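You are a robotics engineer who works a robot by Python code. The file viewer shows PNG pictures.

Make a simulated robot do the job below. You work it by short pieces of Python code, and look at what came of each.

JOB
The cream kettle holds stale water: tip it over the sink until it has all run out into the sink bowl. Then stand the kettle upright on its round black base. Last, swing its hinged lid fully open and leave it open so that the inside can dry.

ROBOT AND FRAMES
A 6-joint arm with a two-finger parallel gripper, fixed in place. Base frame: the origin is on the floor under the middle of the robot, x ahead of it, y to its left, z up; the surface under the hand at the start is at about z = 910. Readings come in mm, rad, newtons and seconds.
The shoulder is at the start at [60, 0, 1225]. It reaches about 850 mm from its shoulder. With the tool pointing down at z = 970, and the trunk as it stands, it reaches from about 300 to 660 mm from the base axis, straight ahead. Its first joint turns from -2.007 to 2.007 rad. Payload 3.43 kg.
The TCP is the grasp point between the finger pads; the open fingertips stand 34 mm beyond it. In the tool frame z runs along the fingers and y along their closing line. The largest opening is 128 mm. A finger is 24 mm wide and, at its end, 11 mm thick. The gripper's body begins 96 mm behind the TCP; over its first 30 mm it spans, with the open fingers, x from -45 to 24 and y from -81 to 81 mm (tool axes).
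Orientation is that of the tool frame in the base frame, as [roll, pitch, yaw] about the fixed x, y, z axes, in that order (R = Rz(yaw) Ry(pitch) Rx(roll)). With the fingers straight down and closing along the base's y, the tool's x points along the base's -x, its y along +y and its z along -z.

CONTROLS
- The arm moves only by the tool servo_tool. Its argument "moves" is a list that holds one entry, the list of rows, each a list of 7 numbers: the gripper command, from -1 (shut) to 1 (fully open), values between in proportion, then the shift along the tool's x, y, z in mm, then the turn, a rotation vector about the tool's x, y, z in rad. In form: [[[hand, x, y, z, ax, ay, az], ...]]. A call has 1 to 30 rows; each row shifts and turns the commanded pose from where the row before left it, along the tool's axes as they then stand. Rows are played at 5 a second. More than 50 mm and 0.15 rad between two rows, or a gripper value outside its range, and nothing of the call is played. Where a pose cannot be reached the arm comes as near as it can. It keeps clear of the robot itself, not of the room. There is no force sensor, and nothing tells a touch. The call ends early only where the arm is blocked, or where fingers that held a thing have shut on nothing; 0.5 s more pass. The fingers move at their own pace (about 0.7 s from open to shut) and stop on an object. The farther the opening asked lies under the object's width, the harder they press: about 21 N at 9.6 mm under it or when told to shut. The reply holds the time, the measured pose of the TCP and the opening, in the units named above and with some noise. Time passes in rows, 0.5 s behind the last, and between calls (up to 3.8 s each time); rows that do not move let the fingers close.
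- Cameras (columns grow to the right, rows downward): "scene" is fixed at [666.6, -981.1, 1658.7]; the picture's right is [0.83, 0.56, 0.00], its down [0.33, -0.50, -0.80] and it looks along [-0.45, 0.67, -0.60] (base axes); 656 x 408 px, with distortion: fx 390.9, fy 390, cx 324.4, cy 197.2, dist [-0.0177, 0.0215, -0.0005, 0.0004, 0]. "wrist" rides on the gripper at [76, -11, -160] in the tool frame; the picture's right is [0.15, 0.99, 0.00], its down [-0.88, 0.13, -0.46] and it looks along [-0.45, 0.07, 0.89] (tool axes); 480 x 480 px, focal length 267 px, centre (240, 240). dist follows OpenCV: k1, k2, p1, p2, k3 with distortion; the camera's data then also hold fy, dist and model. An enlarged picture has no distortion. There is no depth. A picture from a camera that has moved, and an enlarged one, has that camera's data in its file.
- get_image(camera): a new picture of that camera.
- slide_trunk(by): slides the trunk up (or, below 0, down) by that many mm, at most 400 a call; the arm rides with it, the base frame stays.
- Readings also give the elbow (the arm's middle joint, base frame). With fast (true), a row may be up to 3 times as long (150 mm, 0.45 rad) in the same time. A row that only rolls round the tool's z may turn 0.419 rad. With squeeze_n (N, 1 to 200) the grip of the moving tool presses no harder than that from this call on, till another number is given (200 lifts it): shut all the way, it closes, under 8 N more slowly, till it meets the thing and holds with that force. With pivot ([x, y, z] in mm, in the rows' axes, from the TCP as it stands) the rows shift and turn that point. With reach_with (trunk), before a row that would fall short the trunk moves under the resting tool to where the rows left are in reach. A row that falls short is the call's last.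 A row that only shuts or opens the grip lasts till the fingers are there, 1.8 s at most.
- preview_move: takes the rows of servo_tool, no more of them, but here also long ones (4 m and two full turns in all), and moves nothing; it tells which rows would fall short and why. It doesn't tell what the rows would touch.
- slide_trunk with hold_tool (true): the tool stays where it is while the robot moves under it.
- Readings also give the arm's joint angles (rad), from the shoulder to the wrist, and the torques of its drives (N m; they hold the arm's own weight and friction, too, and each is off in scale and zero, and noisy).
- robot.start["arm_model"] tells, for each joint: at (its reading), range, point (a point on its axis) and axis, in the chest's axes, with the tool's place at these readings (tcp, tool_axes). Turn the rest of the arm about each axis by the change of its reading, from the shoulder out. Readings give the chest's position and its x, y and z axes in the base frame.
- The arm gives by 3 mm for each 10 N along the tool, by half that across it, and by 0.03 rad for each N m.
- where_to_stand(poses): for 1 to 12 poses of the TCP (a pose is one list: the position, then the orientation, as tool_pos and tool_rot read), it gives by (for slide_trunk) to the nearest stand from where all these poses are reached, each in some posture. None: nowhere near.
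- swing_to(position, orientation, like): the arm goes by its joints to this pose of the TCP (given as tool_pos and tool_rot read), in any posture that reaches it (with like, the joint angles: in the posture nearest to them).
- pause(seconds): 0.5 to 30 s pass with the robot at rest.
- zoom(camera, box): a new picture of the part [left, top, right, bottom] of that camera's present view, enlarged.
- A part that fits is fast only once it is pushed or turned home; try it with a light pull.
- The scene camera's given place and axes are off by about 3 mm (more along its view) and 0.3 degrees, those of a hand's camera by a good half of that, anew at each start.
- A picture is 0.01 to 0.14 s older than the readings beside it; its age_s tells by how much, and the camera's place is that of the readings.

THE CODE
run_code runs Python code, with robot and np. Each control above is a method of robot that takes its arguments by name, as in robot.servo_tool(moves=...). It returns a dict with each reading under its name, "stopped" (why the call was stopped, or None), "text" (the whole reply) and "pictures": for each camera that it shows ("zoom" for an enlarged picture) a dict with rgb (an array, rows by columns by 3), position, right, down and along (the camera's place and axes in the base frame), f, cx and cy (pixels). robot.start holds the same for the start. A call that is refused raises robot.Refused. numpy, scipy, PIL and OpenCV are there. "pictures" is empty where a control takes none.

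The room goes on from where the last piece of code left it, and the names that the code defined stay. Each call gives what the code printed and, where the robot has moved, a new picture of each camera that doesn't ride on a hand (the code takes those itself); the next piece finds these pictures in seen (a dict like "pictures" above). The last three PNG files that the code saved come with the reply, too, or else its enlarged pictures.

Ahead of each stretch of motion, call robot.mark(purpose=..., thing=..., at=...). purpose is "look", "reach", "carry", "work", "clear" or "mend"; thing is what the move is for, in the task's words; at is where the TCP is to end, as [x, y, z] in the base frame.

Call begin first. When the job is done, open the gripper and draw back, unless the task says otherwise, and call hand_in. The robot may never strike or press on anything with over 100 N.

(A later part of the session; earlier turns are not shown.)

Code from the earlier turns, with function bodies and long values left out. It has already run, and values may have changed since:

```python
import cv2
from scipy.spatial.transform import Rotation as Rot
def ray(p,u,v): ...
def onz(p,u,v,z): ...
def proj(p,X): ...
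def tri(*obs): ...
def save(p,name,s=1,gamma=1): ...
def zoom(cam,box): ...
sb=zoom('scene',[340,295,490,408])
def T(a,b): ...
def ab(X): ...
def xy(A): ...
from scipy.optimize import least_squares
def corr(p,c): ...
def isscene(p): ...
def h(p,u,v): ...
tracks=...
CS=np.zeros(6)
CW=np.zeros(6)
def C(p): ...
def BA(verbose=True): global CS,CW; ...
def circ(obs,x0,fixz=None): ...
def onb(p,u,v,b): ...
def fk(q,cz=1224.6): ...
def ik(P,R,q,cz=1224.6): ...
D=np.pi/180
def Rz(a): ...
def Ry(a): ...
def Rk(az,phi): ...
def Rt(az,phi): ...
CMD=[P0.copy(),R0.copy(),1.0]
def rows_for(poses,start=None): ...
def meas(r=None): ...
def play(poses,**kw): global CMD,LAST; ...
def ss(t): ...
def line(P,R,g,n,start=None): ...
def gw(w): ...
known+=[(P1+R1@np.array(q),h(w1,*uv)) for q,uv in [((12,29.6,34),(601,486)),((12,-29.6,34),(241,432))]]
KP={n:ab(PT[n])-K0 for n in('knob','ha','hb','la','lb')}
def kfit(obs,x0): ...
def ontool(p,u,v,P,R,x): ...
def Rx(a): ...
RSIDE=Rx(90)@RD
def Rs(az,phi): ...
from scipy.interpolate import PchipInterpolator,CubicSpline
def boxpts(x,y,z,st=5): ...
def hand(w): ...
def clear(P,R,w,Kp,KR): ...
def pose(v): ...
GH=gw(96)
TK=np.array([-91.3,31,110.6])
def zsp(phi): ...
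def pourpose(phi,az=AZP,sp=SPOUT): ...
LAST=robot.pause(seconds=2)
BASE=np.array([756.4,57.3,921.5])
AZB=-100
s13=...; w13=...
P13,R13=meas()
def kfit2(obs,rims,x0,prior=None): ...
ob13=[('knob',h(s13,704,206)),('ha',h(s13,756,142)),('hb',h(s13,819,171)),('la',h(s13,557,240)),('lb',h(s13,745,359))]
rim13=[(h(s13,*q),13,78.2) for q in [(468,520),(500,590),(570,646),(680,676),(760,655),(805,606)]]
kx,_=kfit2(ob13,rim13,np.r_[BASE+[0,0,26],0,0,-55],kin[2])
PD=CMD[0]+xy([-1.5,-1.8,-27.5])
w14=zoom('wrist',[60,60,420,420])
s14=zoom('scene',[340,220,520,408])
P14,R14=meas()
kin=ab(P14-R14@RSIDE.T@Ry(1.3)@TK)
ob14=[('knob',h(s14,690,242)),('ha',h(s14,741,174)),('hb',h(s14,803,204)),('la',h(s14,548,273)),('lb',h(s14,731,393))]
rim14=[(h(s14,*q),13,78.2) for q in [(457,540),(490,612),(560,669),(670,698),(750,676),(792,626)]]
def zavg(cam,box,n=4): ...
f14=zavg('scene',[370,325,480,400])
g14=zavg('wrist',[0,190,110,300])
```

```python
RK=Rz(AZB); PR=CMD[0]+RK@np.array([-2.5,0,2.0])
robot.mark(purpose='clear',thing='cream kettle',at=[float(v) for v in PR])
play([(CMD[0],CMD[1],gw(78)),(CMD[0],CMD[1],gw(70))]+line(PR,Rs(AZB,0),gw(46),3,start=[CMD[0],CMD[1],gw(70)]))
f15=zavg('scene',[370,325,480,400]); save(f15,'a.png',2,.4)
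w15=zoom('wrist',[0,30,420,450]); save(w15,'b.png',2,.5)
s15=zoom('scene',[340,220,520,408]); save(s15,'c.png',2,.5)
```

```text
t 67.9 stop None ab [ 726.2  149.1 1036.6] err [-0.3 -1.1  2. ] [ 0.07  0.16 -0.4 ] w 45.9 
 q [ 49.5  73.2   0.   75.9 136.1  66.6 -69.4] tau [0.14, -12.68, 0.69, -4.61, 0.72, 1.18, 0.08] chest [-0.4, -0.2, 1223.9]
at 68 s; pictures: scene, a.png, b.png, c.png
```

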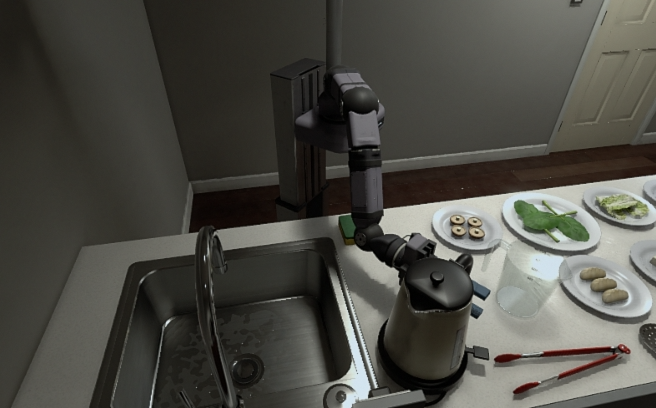

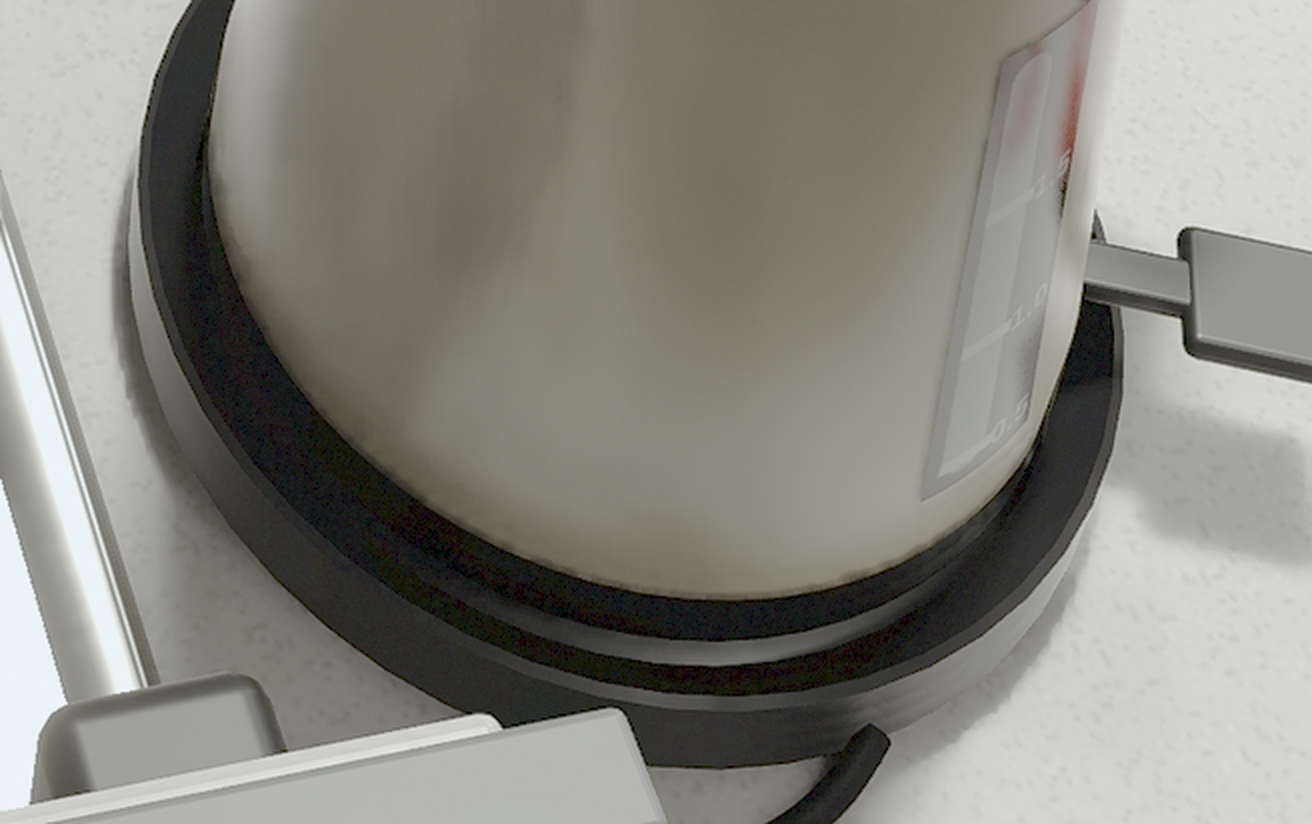

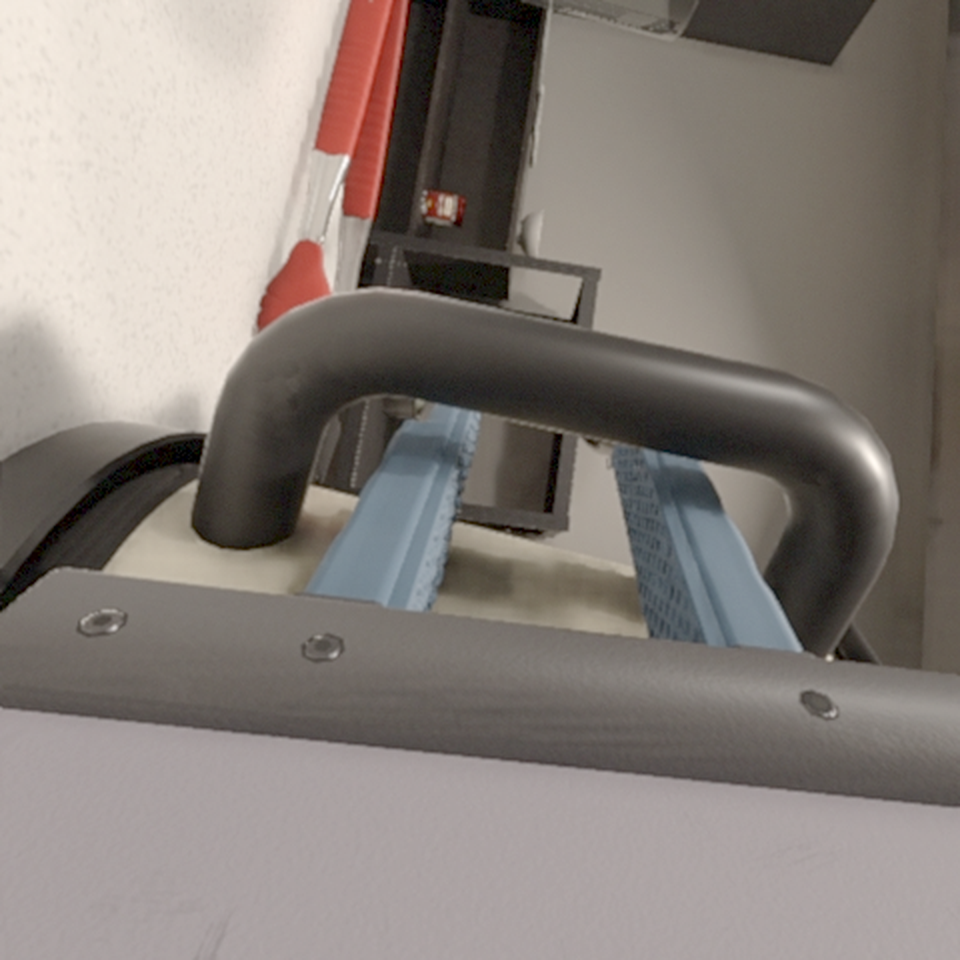

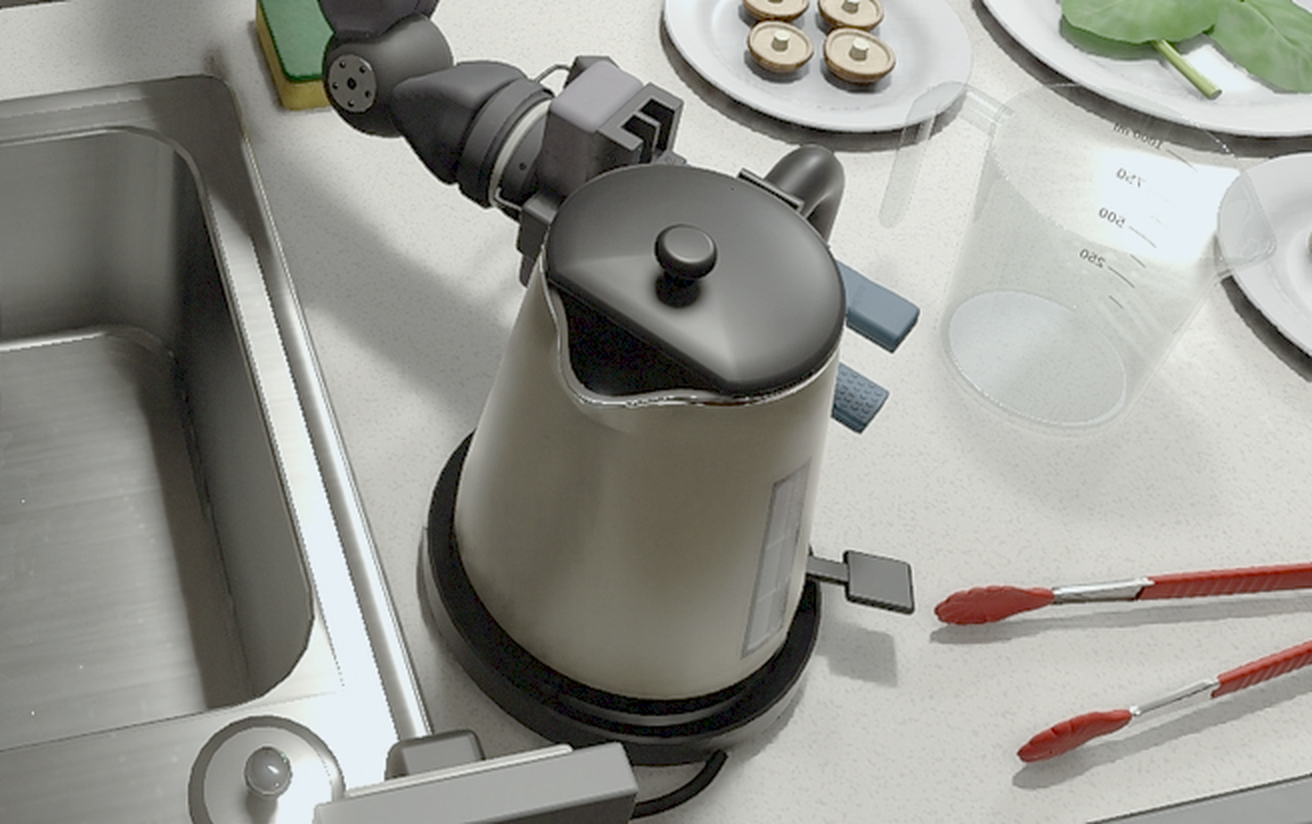

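```python
K2=xy([756.5,57.2,925.5]); v0=RK.T@(CMD[0]-K2); print(v0)
kt=[0,3,6,9,12,15,19]
kv=np.array([[*v0,0,46],[v0[0],-12,v0[2],0,46],[v0[0],-62,v0[2]+2,1,46],[-92,-86,158,21,46],[-72,-90,218,45,46],[-28,-82,240,69,46],[13,-62,230,90,46]],float)
f=PchipInterpolator(kt,kv)
def pose(v): return (K2+RK@v[:3],Rs(AZB,v[3]),gw(v[4]))
ps=[pose(f(t)) for t in range(1,20)]
cl=[]
for t in np.arange(0,19.1,1): v=f(t);c=clear(*pose(v)[:2],v[4],K2,RK);cl.append(min(c[:2]));print(t,v.round(),[float(x) for x in c])
rw=np.array(rows_for(ps));print(np.linalg.norm(rw[:,1:4],axis=1).max(),np.linalg.norm(rw[:,4:],axis=1).max())
HG=np.array([-61.7,0,198.5]); KN=np.array([13,-20,223.])
def lidpose(psi,g=-1,lat=0): return (K2+RK@(HG+Ry(-psi)@(KN-HG)+[0,lat,0]),Rs(AZB,90-psi),g)
pv=robot.preview_move(moves=[rows_for(ps+[lidpose(p_) for p_ in range(0,136,15)])])['text'];print(pv)
if pv.startswith('every row') and min(cl)>1.5 and np.linalg.norm(rw[:,4:],axis=1).max()<.15:
    robot.mark(purpose='reach',thing='hinged lid',at=[float(v) for v in lidpose(0)[0]])
    play(ps)
    w16=zoom('wrist',[100,100,360,360]); save(w16,'b.png',2,.5)
    s16=zoom('scene',[380,225,500,315]); save(s16,'c.png',2,.5)
    P16,R16=meas()
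```

```text
[-93.32516382  28.71427679 109.1       ]
0.0 [-93.  29. 109.   0.  46.] [9.3, 5.1, 968.0]
1.0 [-93.  16. 109.   0.  46.] [9.3, 5.1, 968.0]
2.0 [-93.   3. 109.   0.  46.] [9.6, 6.1, 968.0]
3.0 [-93. -12. 109.   0.  46.] [10.0, 6.2, 968.0]
4.0 [-93. -29. 109.   0.  46.] [10.1, 6.2, 968.0]
5.0 [-93. -48. 110.   0.  46.] [11.5, 10.8, 968.0]
6.0 [-93. -62. 111.   1.  46.] [15.4, 21.5, 969.0]
7.0 [-93. -73. 120.   5.  46.] [22.3, 29.8, 977.0]
8.0 [-93. -81. 138.  13.  46.] [26.6, 35.2, 993.0]
9.0 [-92. -86. 158.  21.  46.] [27.2, 40.0, 1012.0]
10.0 [-88. -88. 179.  29.  46.] [24.0, 42.2, 1034.0]
11.0 [-81. -89. 202.  37.  46.] [24.1, 43.5, 1059.0]
12.0 [-72. -90. 218.  45.  46.] [27.4, 45.0, 1079.0]
13.0 [-59. -89. 228.  53.  46.] [30.2, 47.6, 1095.0]
14.0 [-43. -86. 237.  62.  46.] [22.7, 50.9, 1108.0]
15.0 [-28. -82. 240.  69.  46.] [19.3, 53.0, 1114.0]
16.0 [-16. -78. 240.  75.  46.] [17.5, 53.7, 1116.0]
17.0 [ -5. -73. 239.  81.  46.] [18.5, 54.6, 1117.0]
18.0 [  5. -68. 236.  86.  46.] [18.4, 55.0, 1115.0]
19.0 [ 13. -62. 230.  90.  46.] [15.0, 53.8, 1110.0]
23.829578868677885 0.1458206928183688
every row is in reach
t 72.2 stop None ab [ 715.2   12.  1157. ] err [2.  1.  1.5] [0.35 0.1  0.03] w 45.9 
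 q [ 65.7  57.4   0.   80.1 116.5  67.9  37.3] tau [0.23, -12.18, 0.75, -5.6, 1.21, 0.94, 0.1] chest [-0.4, -0.1, 1223.9]
at 72 s; pictures: scene, b.png, c.png
```

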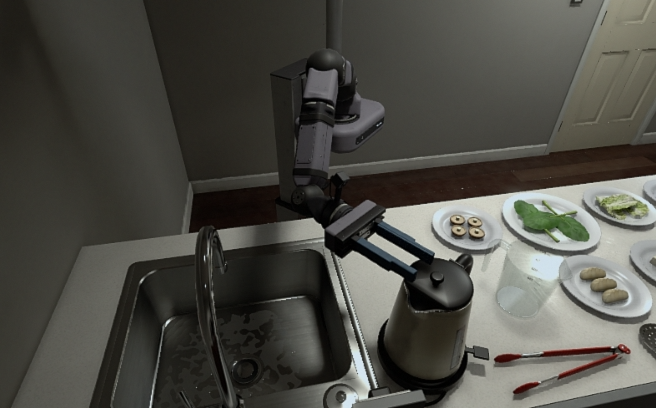

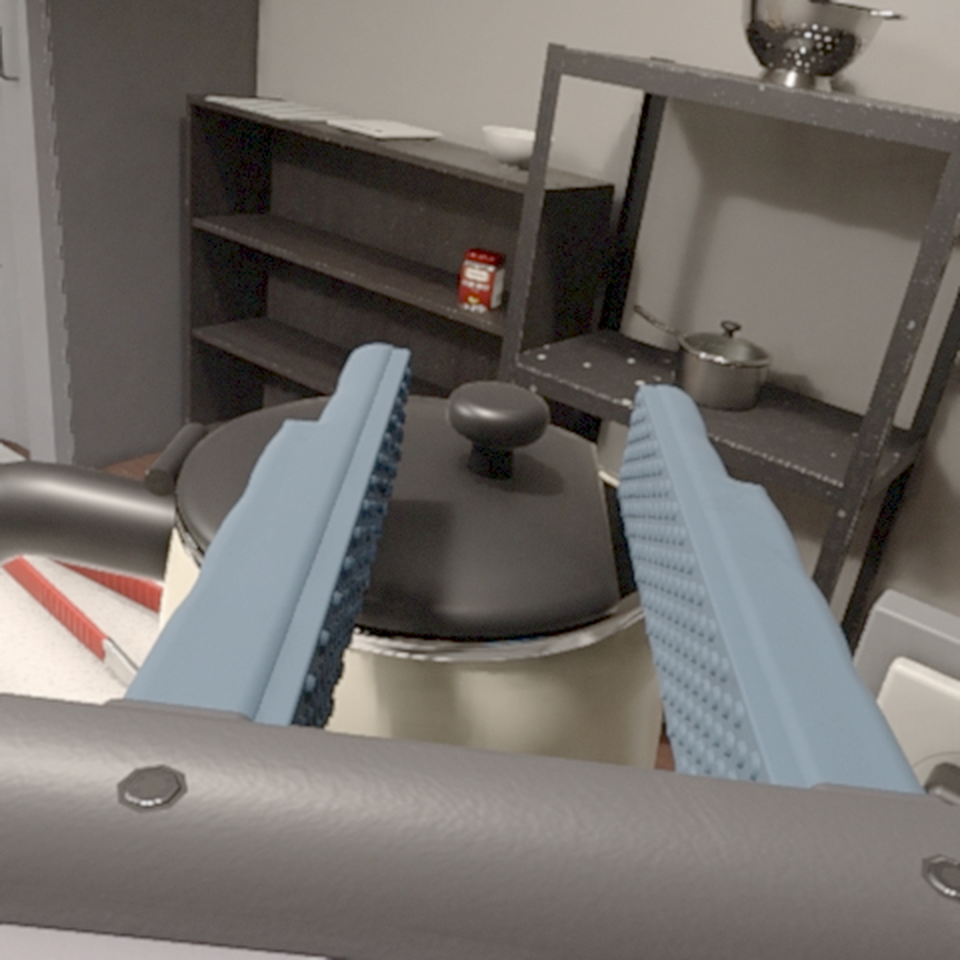

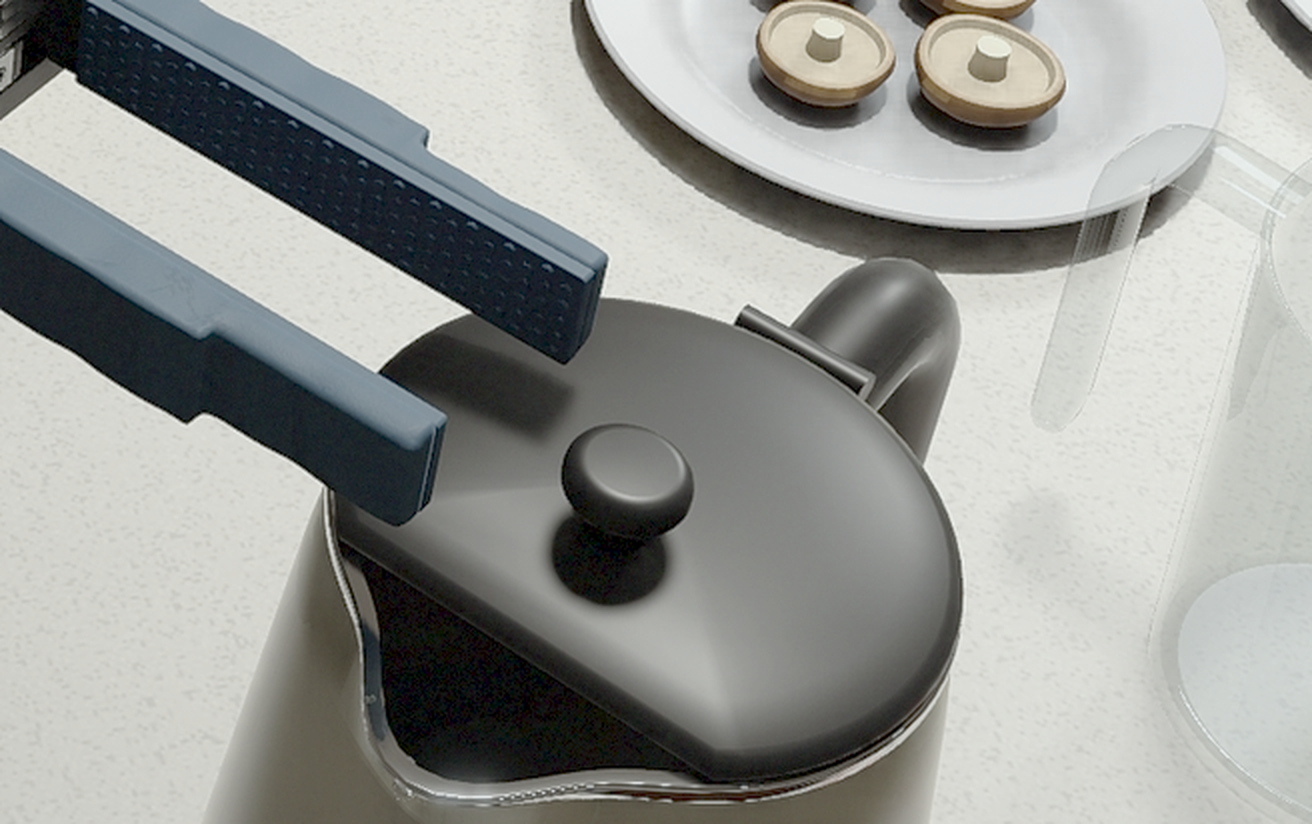

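```python
tracks['kn2']=[h(w16,498,415),h(s16,627,482)]
tracks['ha2']=[h(w16,159,481),h(s16,742,319)]
tracks['hb2']=[h(w16,196,434),h(s16,868,387)]
o_=45.9/2+1
known+=[(P16+R16@np.array(q),h(s16,*uv)) for q,uv in [((12,-o_,34),(588,283)),((-12,-o_,34),(568,365)),((12,o_,34),(447,416))]]
known+=[(P16+R16@np.array(q),h(w16,*uv)) for q,uv in [((12,o_,34),(640,385)),((12,-o_,34),(410,350))]]
for n in('kn2','ha2','hb2'):
    X,e=tri(*[(C(p),u,v) for p,u,v in tracks[n]]);print(n,(RK.T@(X-K2)).round(1),e)
PT2=BA(False);print(CS.round(4),CW.round(4))
for n in('kn2','ha2','hb2'): print(n,(RK.T@(PT2[n]-K2)).round(1))
o,d=ray(C(w16),490/2,466/2);o=RK.T@(o-K2);d=RK.T@d;print('stem foot',o+d*(0-o[1])/d[1])
print('lid edge',[(RK.T@(onz(C(s16),u/2,v/2,1122.5)-K2)).round(1) for u,v in[(338,535),(712,775)]])
print('tcp',RK.T@(P16-K2))
```

```text
kn2 [ 11.   -0.8 221.2] [0.5, 0.5]
ha2 [-63.9 -14.5 198.8] [0.5, 0.5]
hb2 [-63.9  13.4 199.2] [0.3, 0.3]
[-2.6853  0.8298  1.0475 -0.0064 -0.0021 -0.001 ] [-0.0884 -0.752   1.8145 -0.0008  0.001  -0.0037]
kn2 [ 10.2  -1.2 222.2]
ha2 [-64.4 -14.9 199.8]
hb2 [-64.5  13.  200.4]
stem foot [ 10.5115617    0.         208.10700168]
lid edge [array([ 38.1, -43. , 197. ]), array([ 37.6,  37.7, 197. ])]
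tcp [ 13.30144468 -59.77107313 231.5       ]
at 72 s; pictures: none, as the robot has not moved
```

```python
HG=np.array([-64.4,0,199.]); KN=np.array([10.4,-21,224.])
robot.mark(purpose='reach',thing='hinged lid',at=[float(v) for v in lidpose(0)[0]])
play(line(*lidpose(0,gw(36)),5)+[lidpose(0)],squeeze_n=10)
print(RK.T@(meas()[0]-K2))
BOX=[370,205,520,345]
s17=zoom('scene',BOX); save(s17,'a.png',2,.5)
if 17<LAST['gripper_width']<25:
    robot.mark(purpose='work',thing='hinged lid',at=[float(v) for v in lidpose(90)[0]])
    play([lidpose(p_) for p_ in (1.5,4.5,8,11)])
    w18=zoom('wrist',[60,100,380,360]); save(w18,'b.png',2,.5)
    s18=zoom('scene',BOX); save(s18,'c.png',2,.5)
```

```text
t 74.7 stop None ab [ 744.7   37.1 1150. ] err [-0.5  0.4  0.5] [ 0.05  0.09 -0.05] w 23.5 
 q [ 61.7  61.6   0.   72.7 119.   63.7  38.7] tau [0.3, -12.6, 0.79, -5.75, 1.15, 1.06, 0.08] chest [-0.4, -0.2, 1223.9]
[  9.75000983 -21.20181969 224.5       ]
t 76.0 stop None ab [ 741.9   41.9 1163.1] err [ 0.2  0.2 -0.2] [-0.23 -0.06 -0.16] w 23.4 
 q [ 61.3  58.7   0.   75.4 119.3  63.2  27.6] tau [0.75, -12.58, 0.54, -6.39, 1.24, 0.98, 0.07] chest [-0.4, -0.1, 1223.9]
at 76 s; pictures: scene, a.png, b.png, c.png
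```

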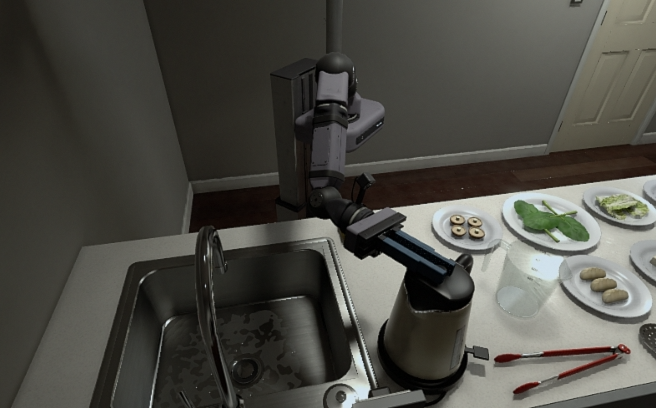

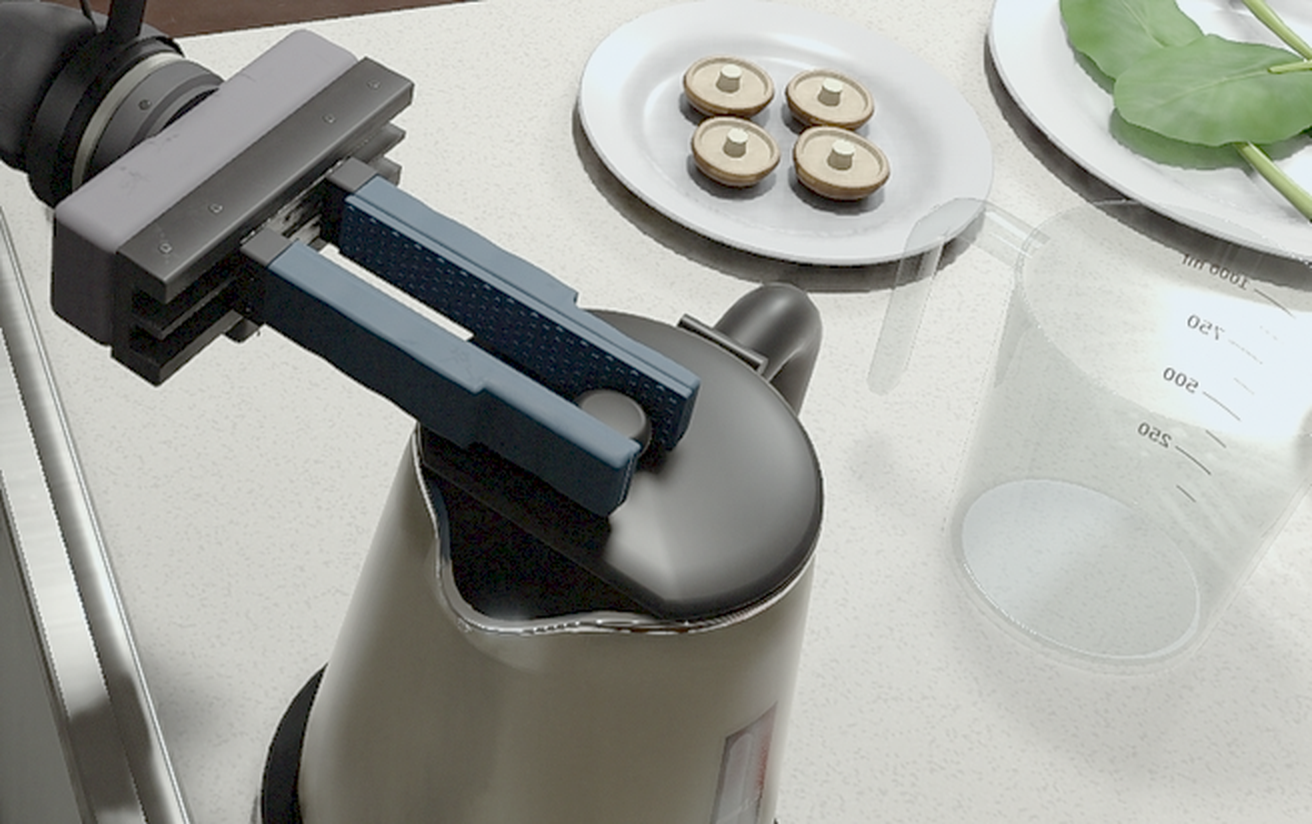

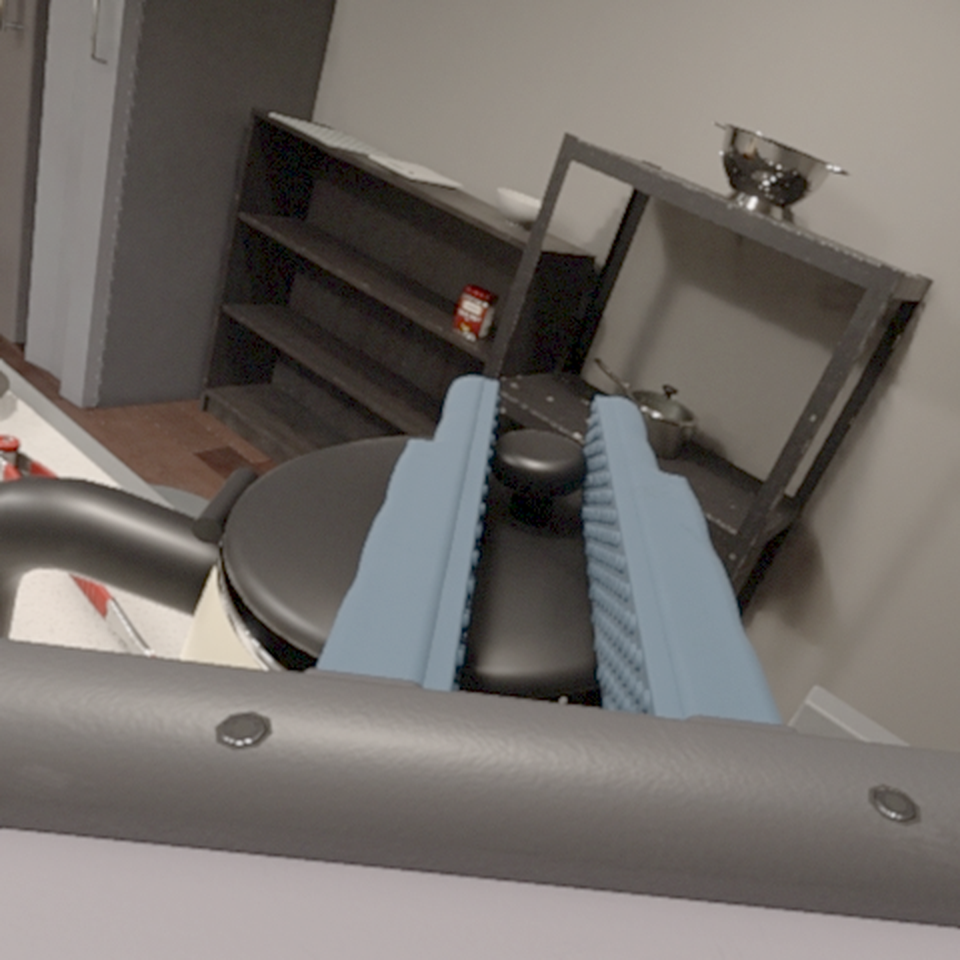

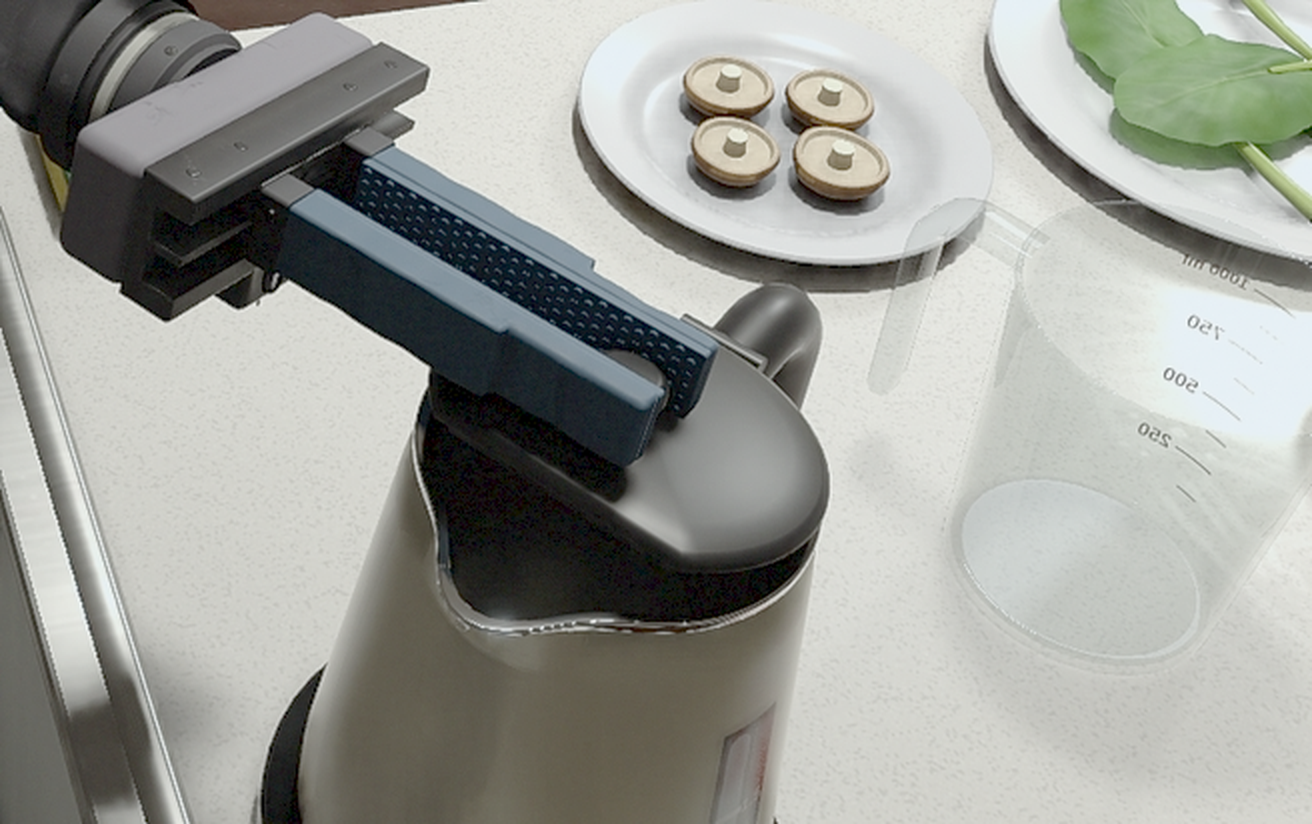

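```python
def shift(a,b,box):
    l,t,r,bt=[v//2 for v in box];m=25
    g=lambda p:cv2.GaussianBlur(np.sqrt(p['rgb'].astype(np.float32).mean(2)),(0,0),.8)
    A=g(a)[t:bt,l:r];B=cv2.copyMakeBorder(g(b),m,m,m,m,cv2.BORDER_REPLICATE)[t:bt+2*m,l:r+2*m]
    M=cv2.matchTemplate(B,A,cv2.TM_CCOEFF_NORMED);y,x=np.unravel_index(M[1:-1,1:-1].argmax(),M[1:-1,1:-1].shape);x+=1;y+=1
    sub=lambda a,b,c:(a-c)/(2*(a-2*b+c))
    return np.round([(x-m+sub(*M[y,x-1:x+2]))*700/a['f'],(y-m+sub(*M[y-1:y+2,x]))*700/a['f'],M[y,x]],2)
SPB=(420,560,640,660)
print(shift(s17,s18,SPB))
robot.mark(purpose='work',thing='hinged lid',at=[float(v) for v in lidpose(90)[0]])
PSI=72
play([lidpose(11+61*ss(t)) for t in np.arange(1,14)/13])
w19=zoom('wrist',[60,100,380,360]); save(w19,'b.png',2,.5)
s19=zoom('scene',BOX); save(s19,'c.png',2,.5);print(shift(s17,s19,SPB))
```

```text
[-0.7   0.07  0.9 ]
t 79.0 stop None ab [ 703.1   98.1 1203.3] err [ 1.2 -0.3 -0.1] [ 0.1  -0.07 -0.07] w 23.4 
 q [ 56.1  45.5   0.   93.2 125.9  62.7 -39.7] tau [-0.05, -12.02, 0.52, -6.81, 1.17, 1.83, 0.18] chest [0.0, -0.3, 1225.5]
[ -2.79 -28.09   0.65]
at 79 s; pictures: scene, b.png, c.png
```

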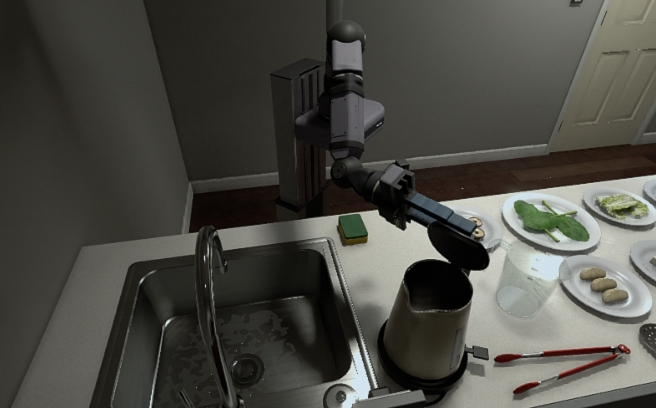

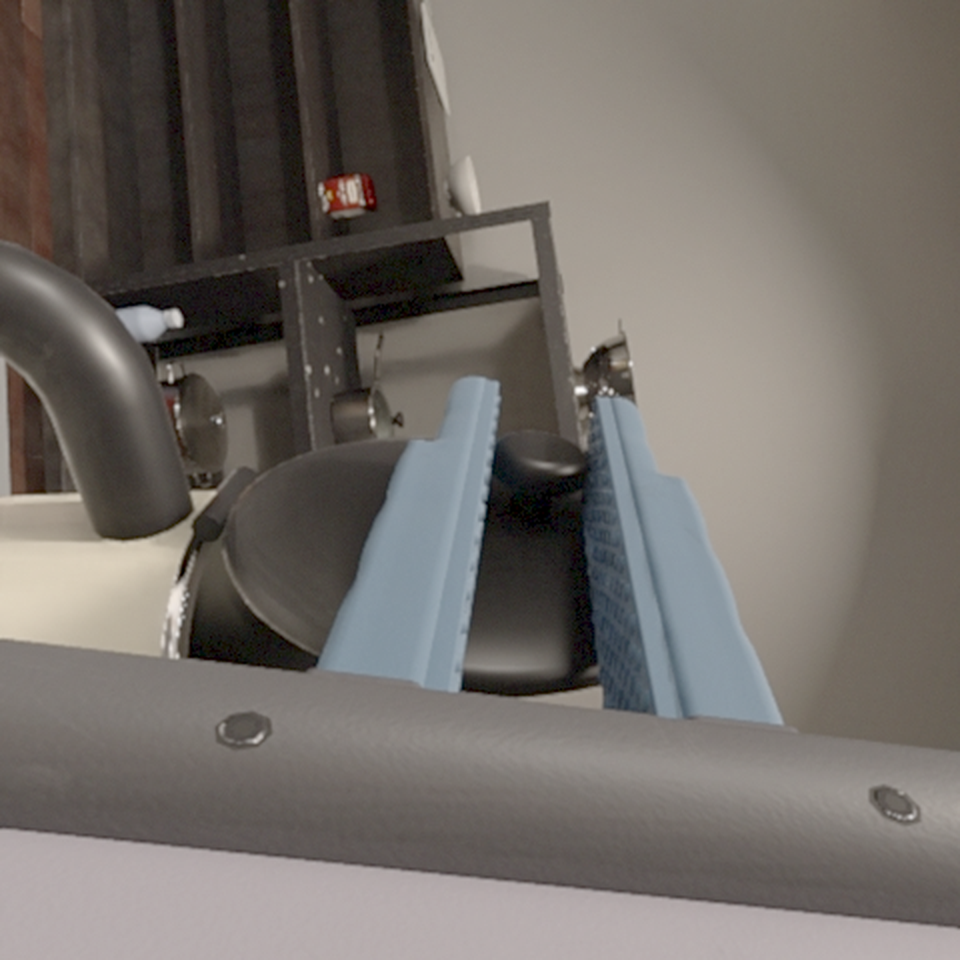

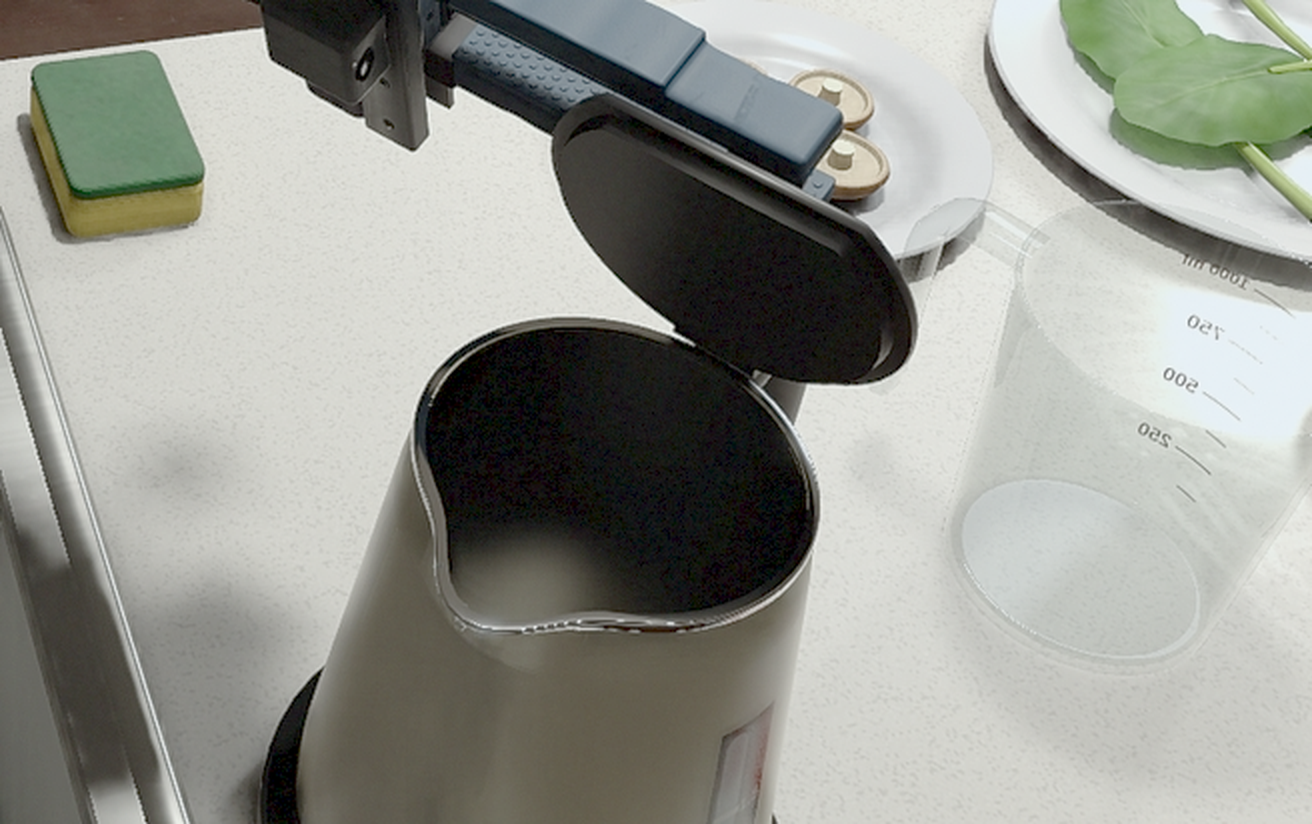

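```python
GB=(690,670,830,800); HB=(180,455,330,600)
print(shift(s17,s19,GB))
def lidp(psi,g=-1,lat=0):
    P,R,g=lidpose(psi,g,lat);return P+[0,0,-.6],R,g
robot.mark(purpose='work',thing='hinged lid',at=[float(v) for v in lidp(100)[0]])
hist=[]
while PSI<100:
    play([lidp(PSI+3),lidp(PSI+6)]);PSI+=6
    s20=zoom('scene',BOX); w20=zoom('wrist',[60,100,380,360]); hist.append((PSI,s20,w20))
    d=shift(s19,s20,GB); d2=shift(w19,w20,(225,430,400,640))*[.27,.27,1]; print(PSI,d,shift(s19,s20,SPB),d2)
    if np.hypot(*d[:2])>.6 or np.hypot(*d2[:2])>1.0: break
save(w20,'b.png',2,.5);save(s20,'c.png',2,.5)
```

```text
[-0.82 -0.65  1.  ]
t 79.8 stop None ab [ 697.4  104.7 1203. ] err [ 0.2 -0.5  0.7] [-0.09  0.04 -0.31] w 23.4 
 q [ 55.3  44.8   0.   94.9 127.1  63.1 -47.2] tau [0.03, -11.91, 0.7, -5.71, 1.08, 1.46, 0.11] chest [-0.2, -0.1, 1225.5]
78 [0.03 0.04 1.  ] [-0.   -0.07  0.99] [-0.0324  0.3699  0.92  ]
t 80.5 stop None ab [ 692.1  110.2 1202.4] err [-0.5 -1.7  1.5] [-0.12 -0.13  0.36] w 23.4 
 q [ 54.6  44.1   0.   96.6 128.3  63.3 -53.7] tau [0.28, -10.17, 0.68, -5.15, 0.31, 0.84, 0.06] chest [-0.3, -0.0, 1225.5]
84 [ 0.16 -0.56  1.  ] [ 0.85 -1.74  0.95] [0.1674 0.1188 0.9   ]
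t 81.4 stop None ab [ 687.9  116.4 1200.8] err [-0.1 -2.   2.1] [-0.33  0.04  0.11] w 23.1 
 q [ 53.9  43.8   0.   97.8 129.2  63.8 -61.2] tau [0.04, -9.37, 0.64, -3.43, 0.13, 0.42, 0.0] chest [0.0, -1.1, 1225.2]
90 [ 2.56 -4.67  1.  ] [ 4.88 -7.93  0.89] [ 0.783  -1.8684  0.85  ]
at 81 s; pictures: scene, b.png, c.png
```

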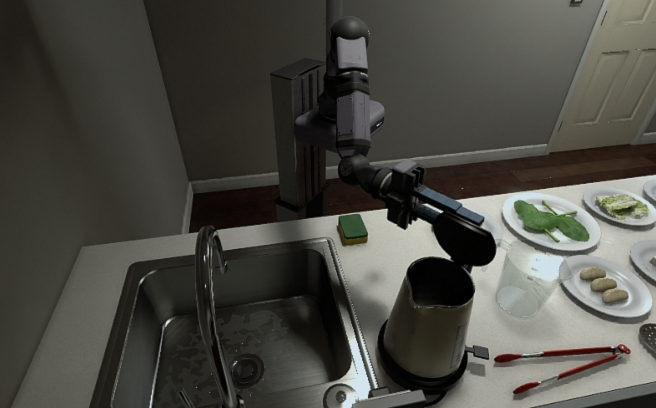

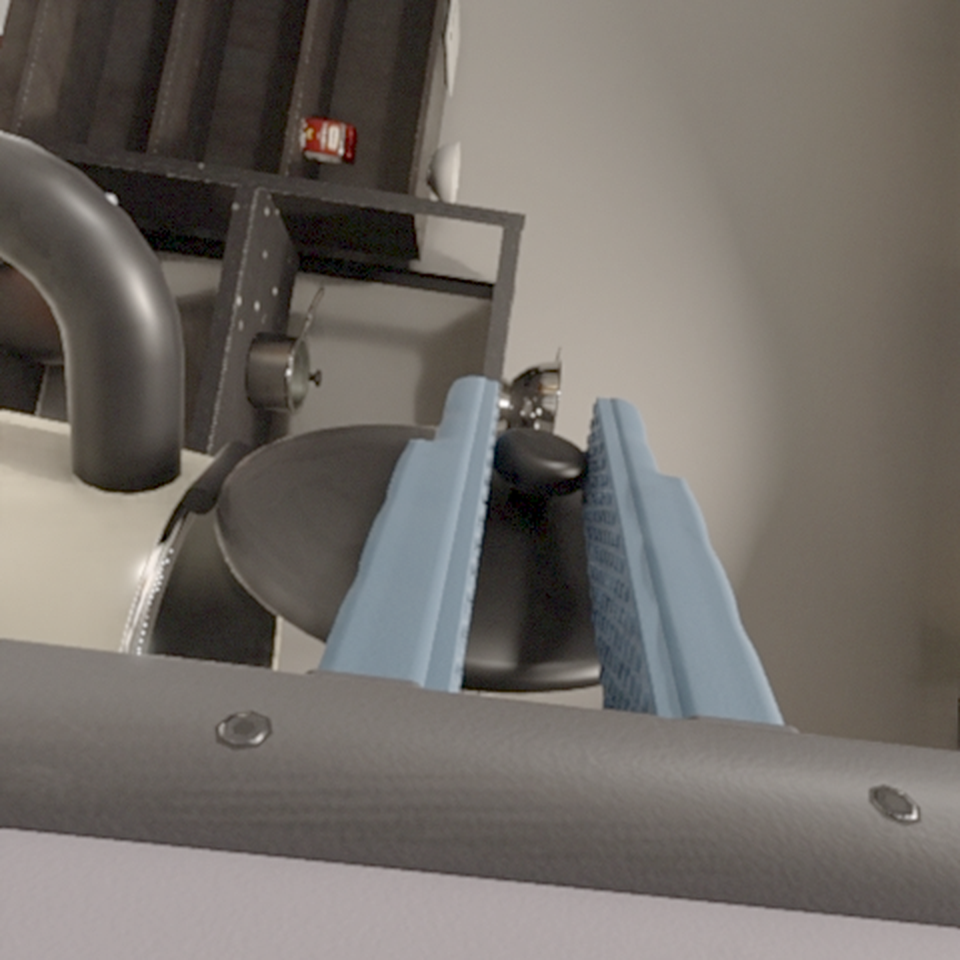

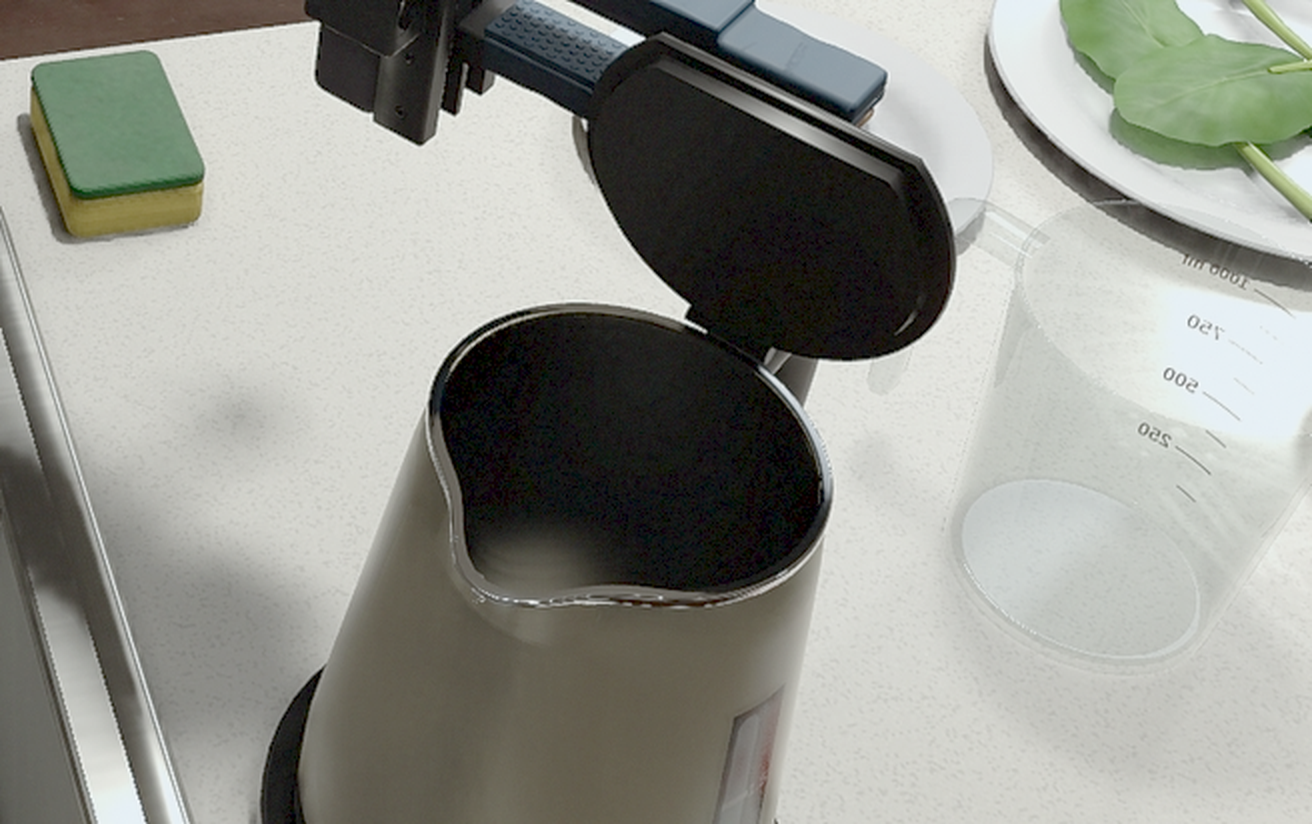

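```python
robot.mark(purpose='mend',thing='cream kettle',at=[float(v) for v in lidp(82.3)[0]])
play([lidp(p_) for p_ in (88,85,83,82.3)])
s21=zoom('scene',BOX); w21=zoom('wrist',[60,100,380,360])
print(shift(s19,s21,GB),shift(s19,s21,SPB))
save(w21,'b.png',2,.5);save(s21,'c.png',2,.5)
```

```text
t 82.5 stop None ab [ 694.   109.7 1201.4] err [ 0.1 -0.2  0. ] [-0.31  0.16 -0.59] w 23.3 
 q [ 54.8  44.5   0.   95.9 127.9  63.4 -52.7] tau [0.36, -9.6, 0.65, -3.89, 0.28, 0.71, 0.13] chest [0.2, -1.0, 1225.2]
[0.17 0.15 1.  ] [ 0.1  -0.15  0.97]
at 83 s; pictures: scene, b.png, c.png
```

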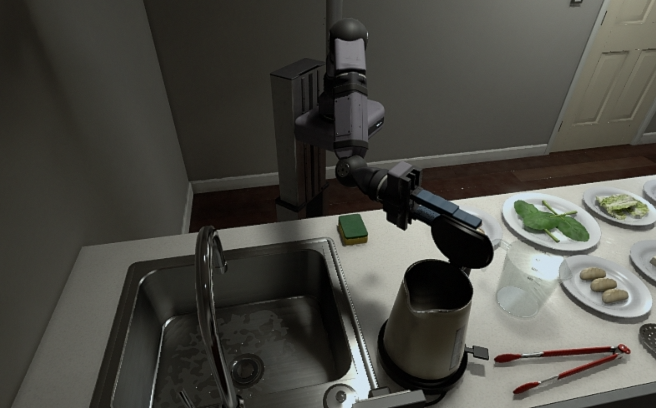

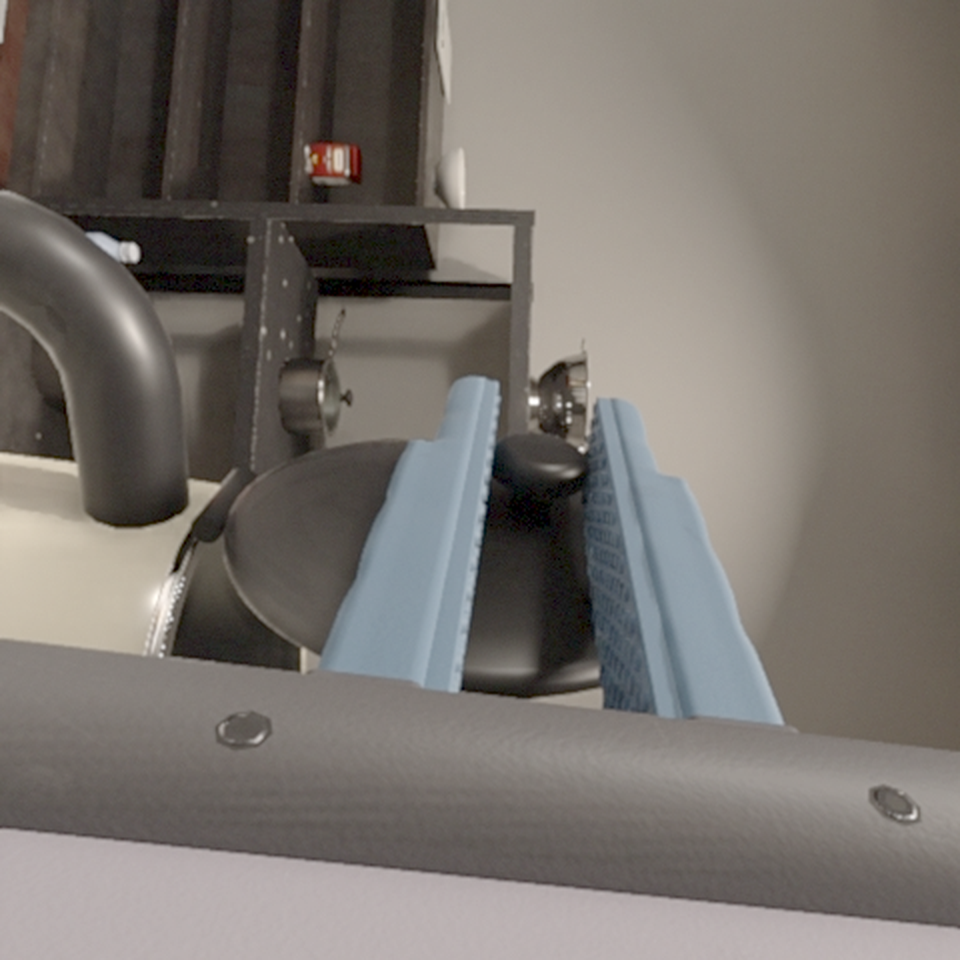

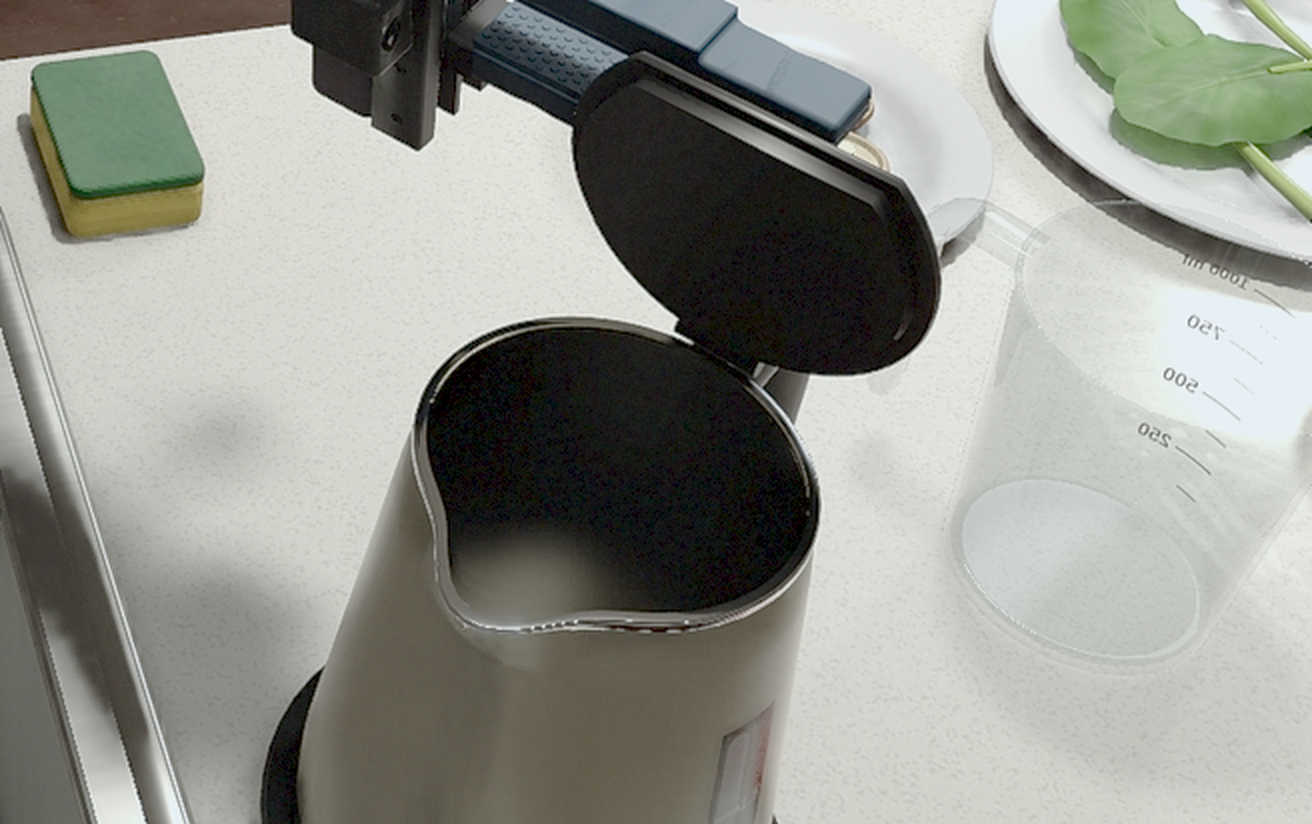

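```python
Pa,Ra,_=CMD
PE=Pa+RK@np.array([-25,-150,30.])
robot.mark(purpose='clear',thing='hinged lid',at=[float(v) for v in PE])
ps=[(Pa,Ra,gw(44))]+line(PE,Ra,1.0,9,start=[Pa,Ra,gw(44)])
print([min(clear(P,R,(g+1)*64,K2,RK)[:2]) for P,R,g in ps])
pv=robot.preview_move(moves=[rows_for(ps)])['text'];print(pv)
if pv.startswith('every row'):
    play(ps,squeeze_n=200)
    s22=zoom('scene',BOX); save(s22,'c.png',2,.5)
    print(shift(s19,s22,GB),shift(s19,s22,SPB),'lid',shift(s21,s22,(860,200,960,390)))
    f22=zavg('scene',[370,325,480,400]); save(f22,'a.png',2,.4)
    W22=robot.get_image(camera='wrist')['pictures']['wrist']; save(W22,'b.png',2,.6)
```

```text
[np.float64(38.7), np.float64(40.1), np.float64(41.1), np.float64(43.9), np.float64(52.3), np.float64(66.5), np.float64(83.7), np.float64(99.9), np.float64(111.7), np.float64(116.2)]
every row is in reach
t 85.1 stop None ab [ 555.7   43.6 1231.6] err [-1.  -0.8  0.2] [ 0.25  0.1  -0.25] w 125.4 
 q [ 69.9  25.4   0.  124.9 116.5  75.4 -56.1] tau [0.64, -7.46, 0.36, -4.93, 0.85, 1.22, 0.03] chest [0.4, -1.0, 1225.2]
[0.17 0.18 1.  ] [ 0.08 -0.1   0.98] lid [-0.    0.04  1.  ]
at 85 s; pictures: scene, c.png, a.png, b.png
```

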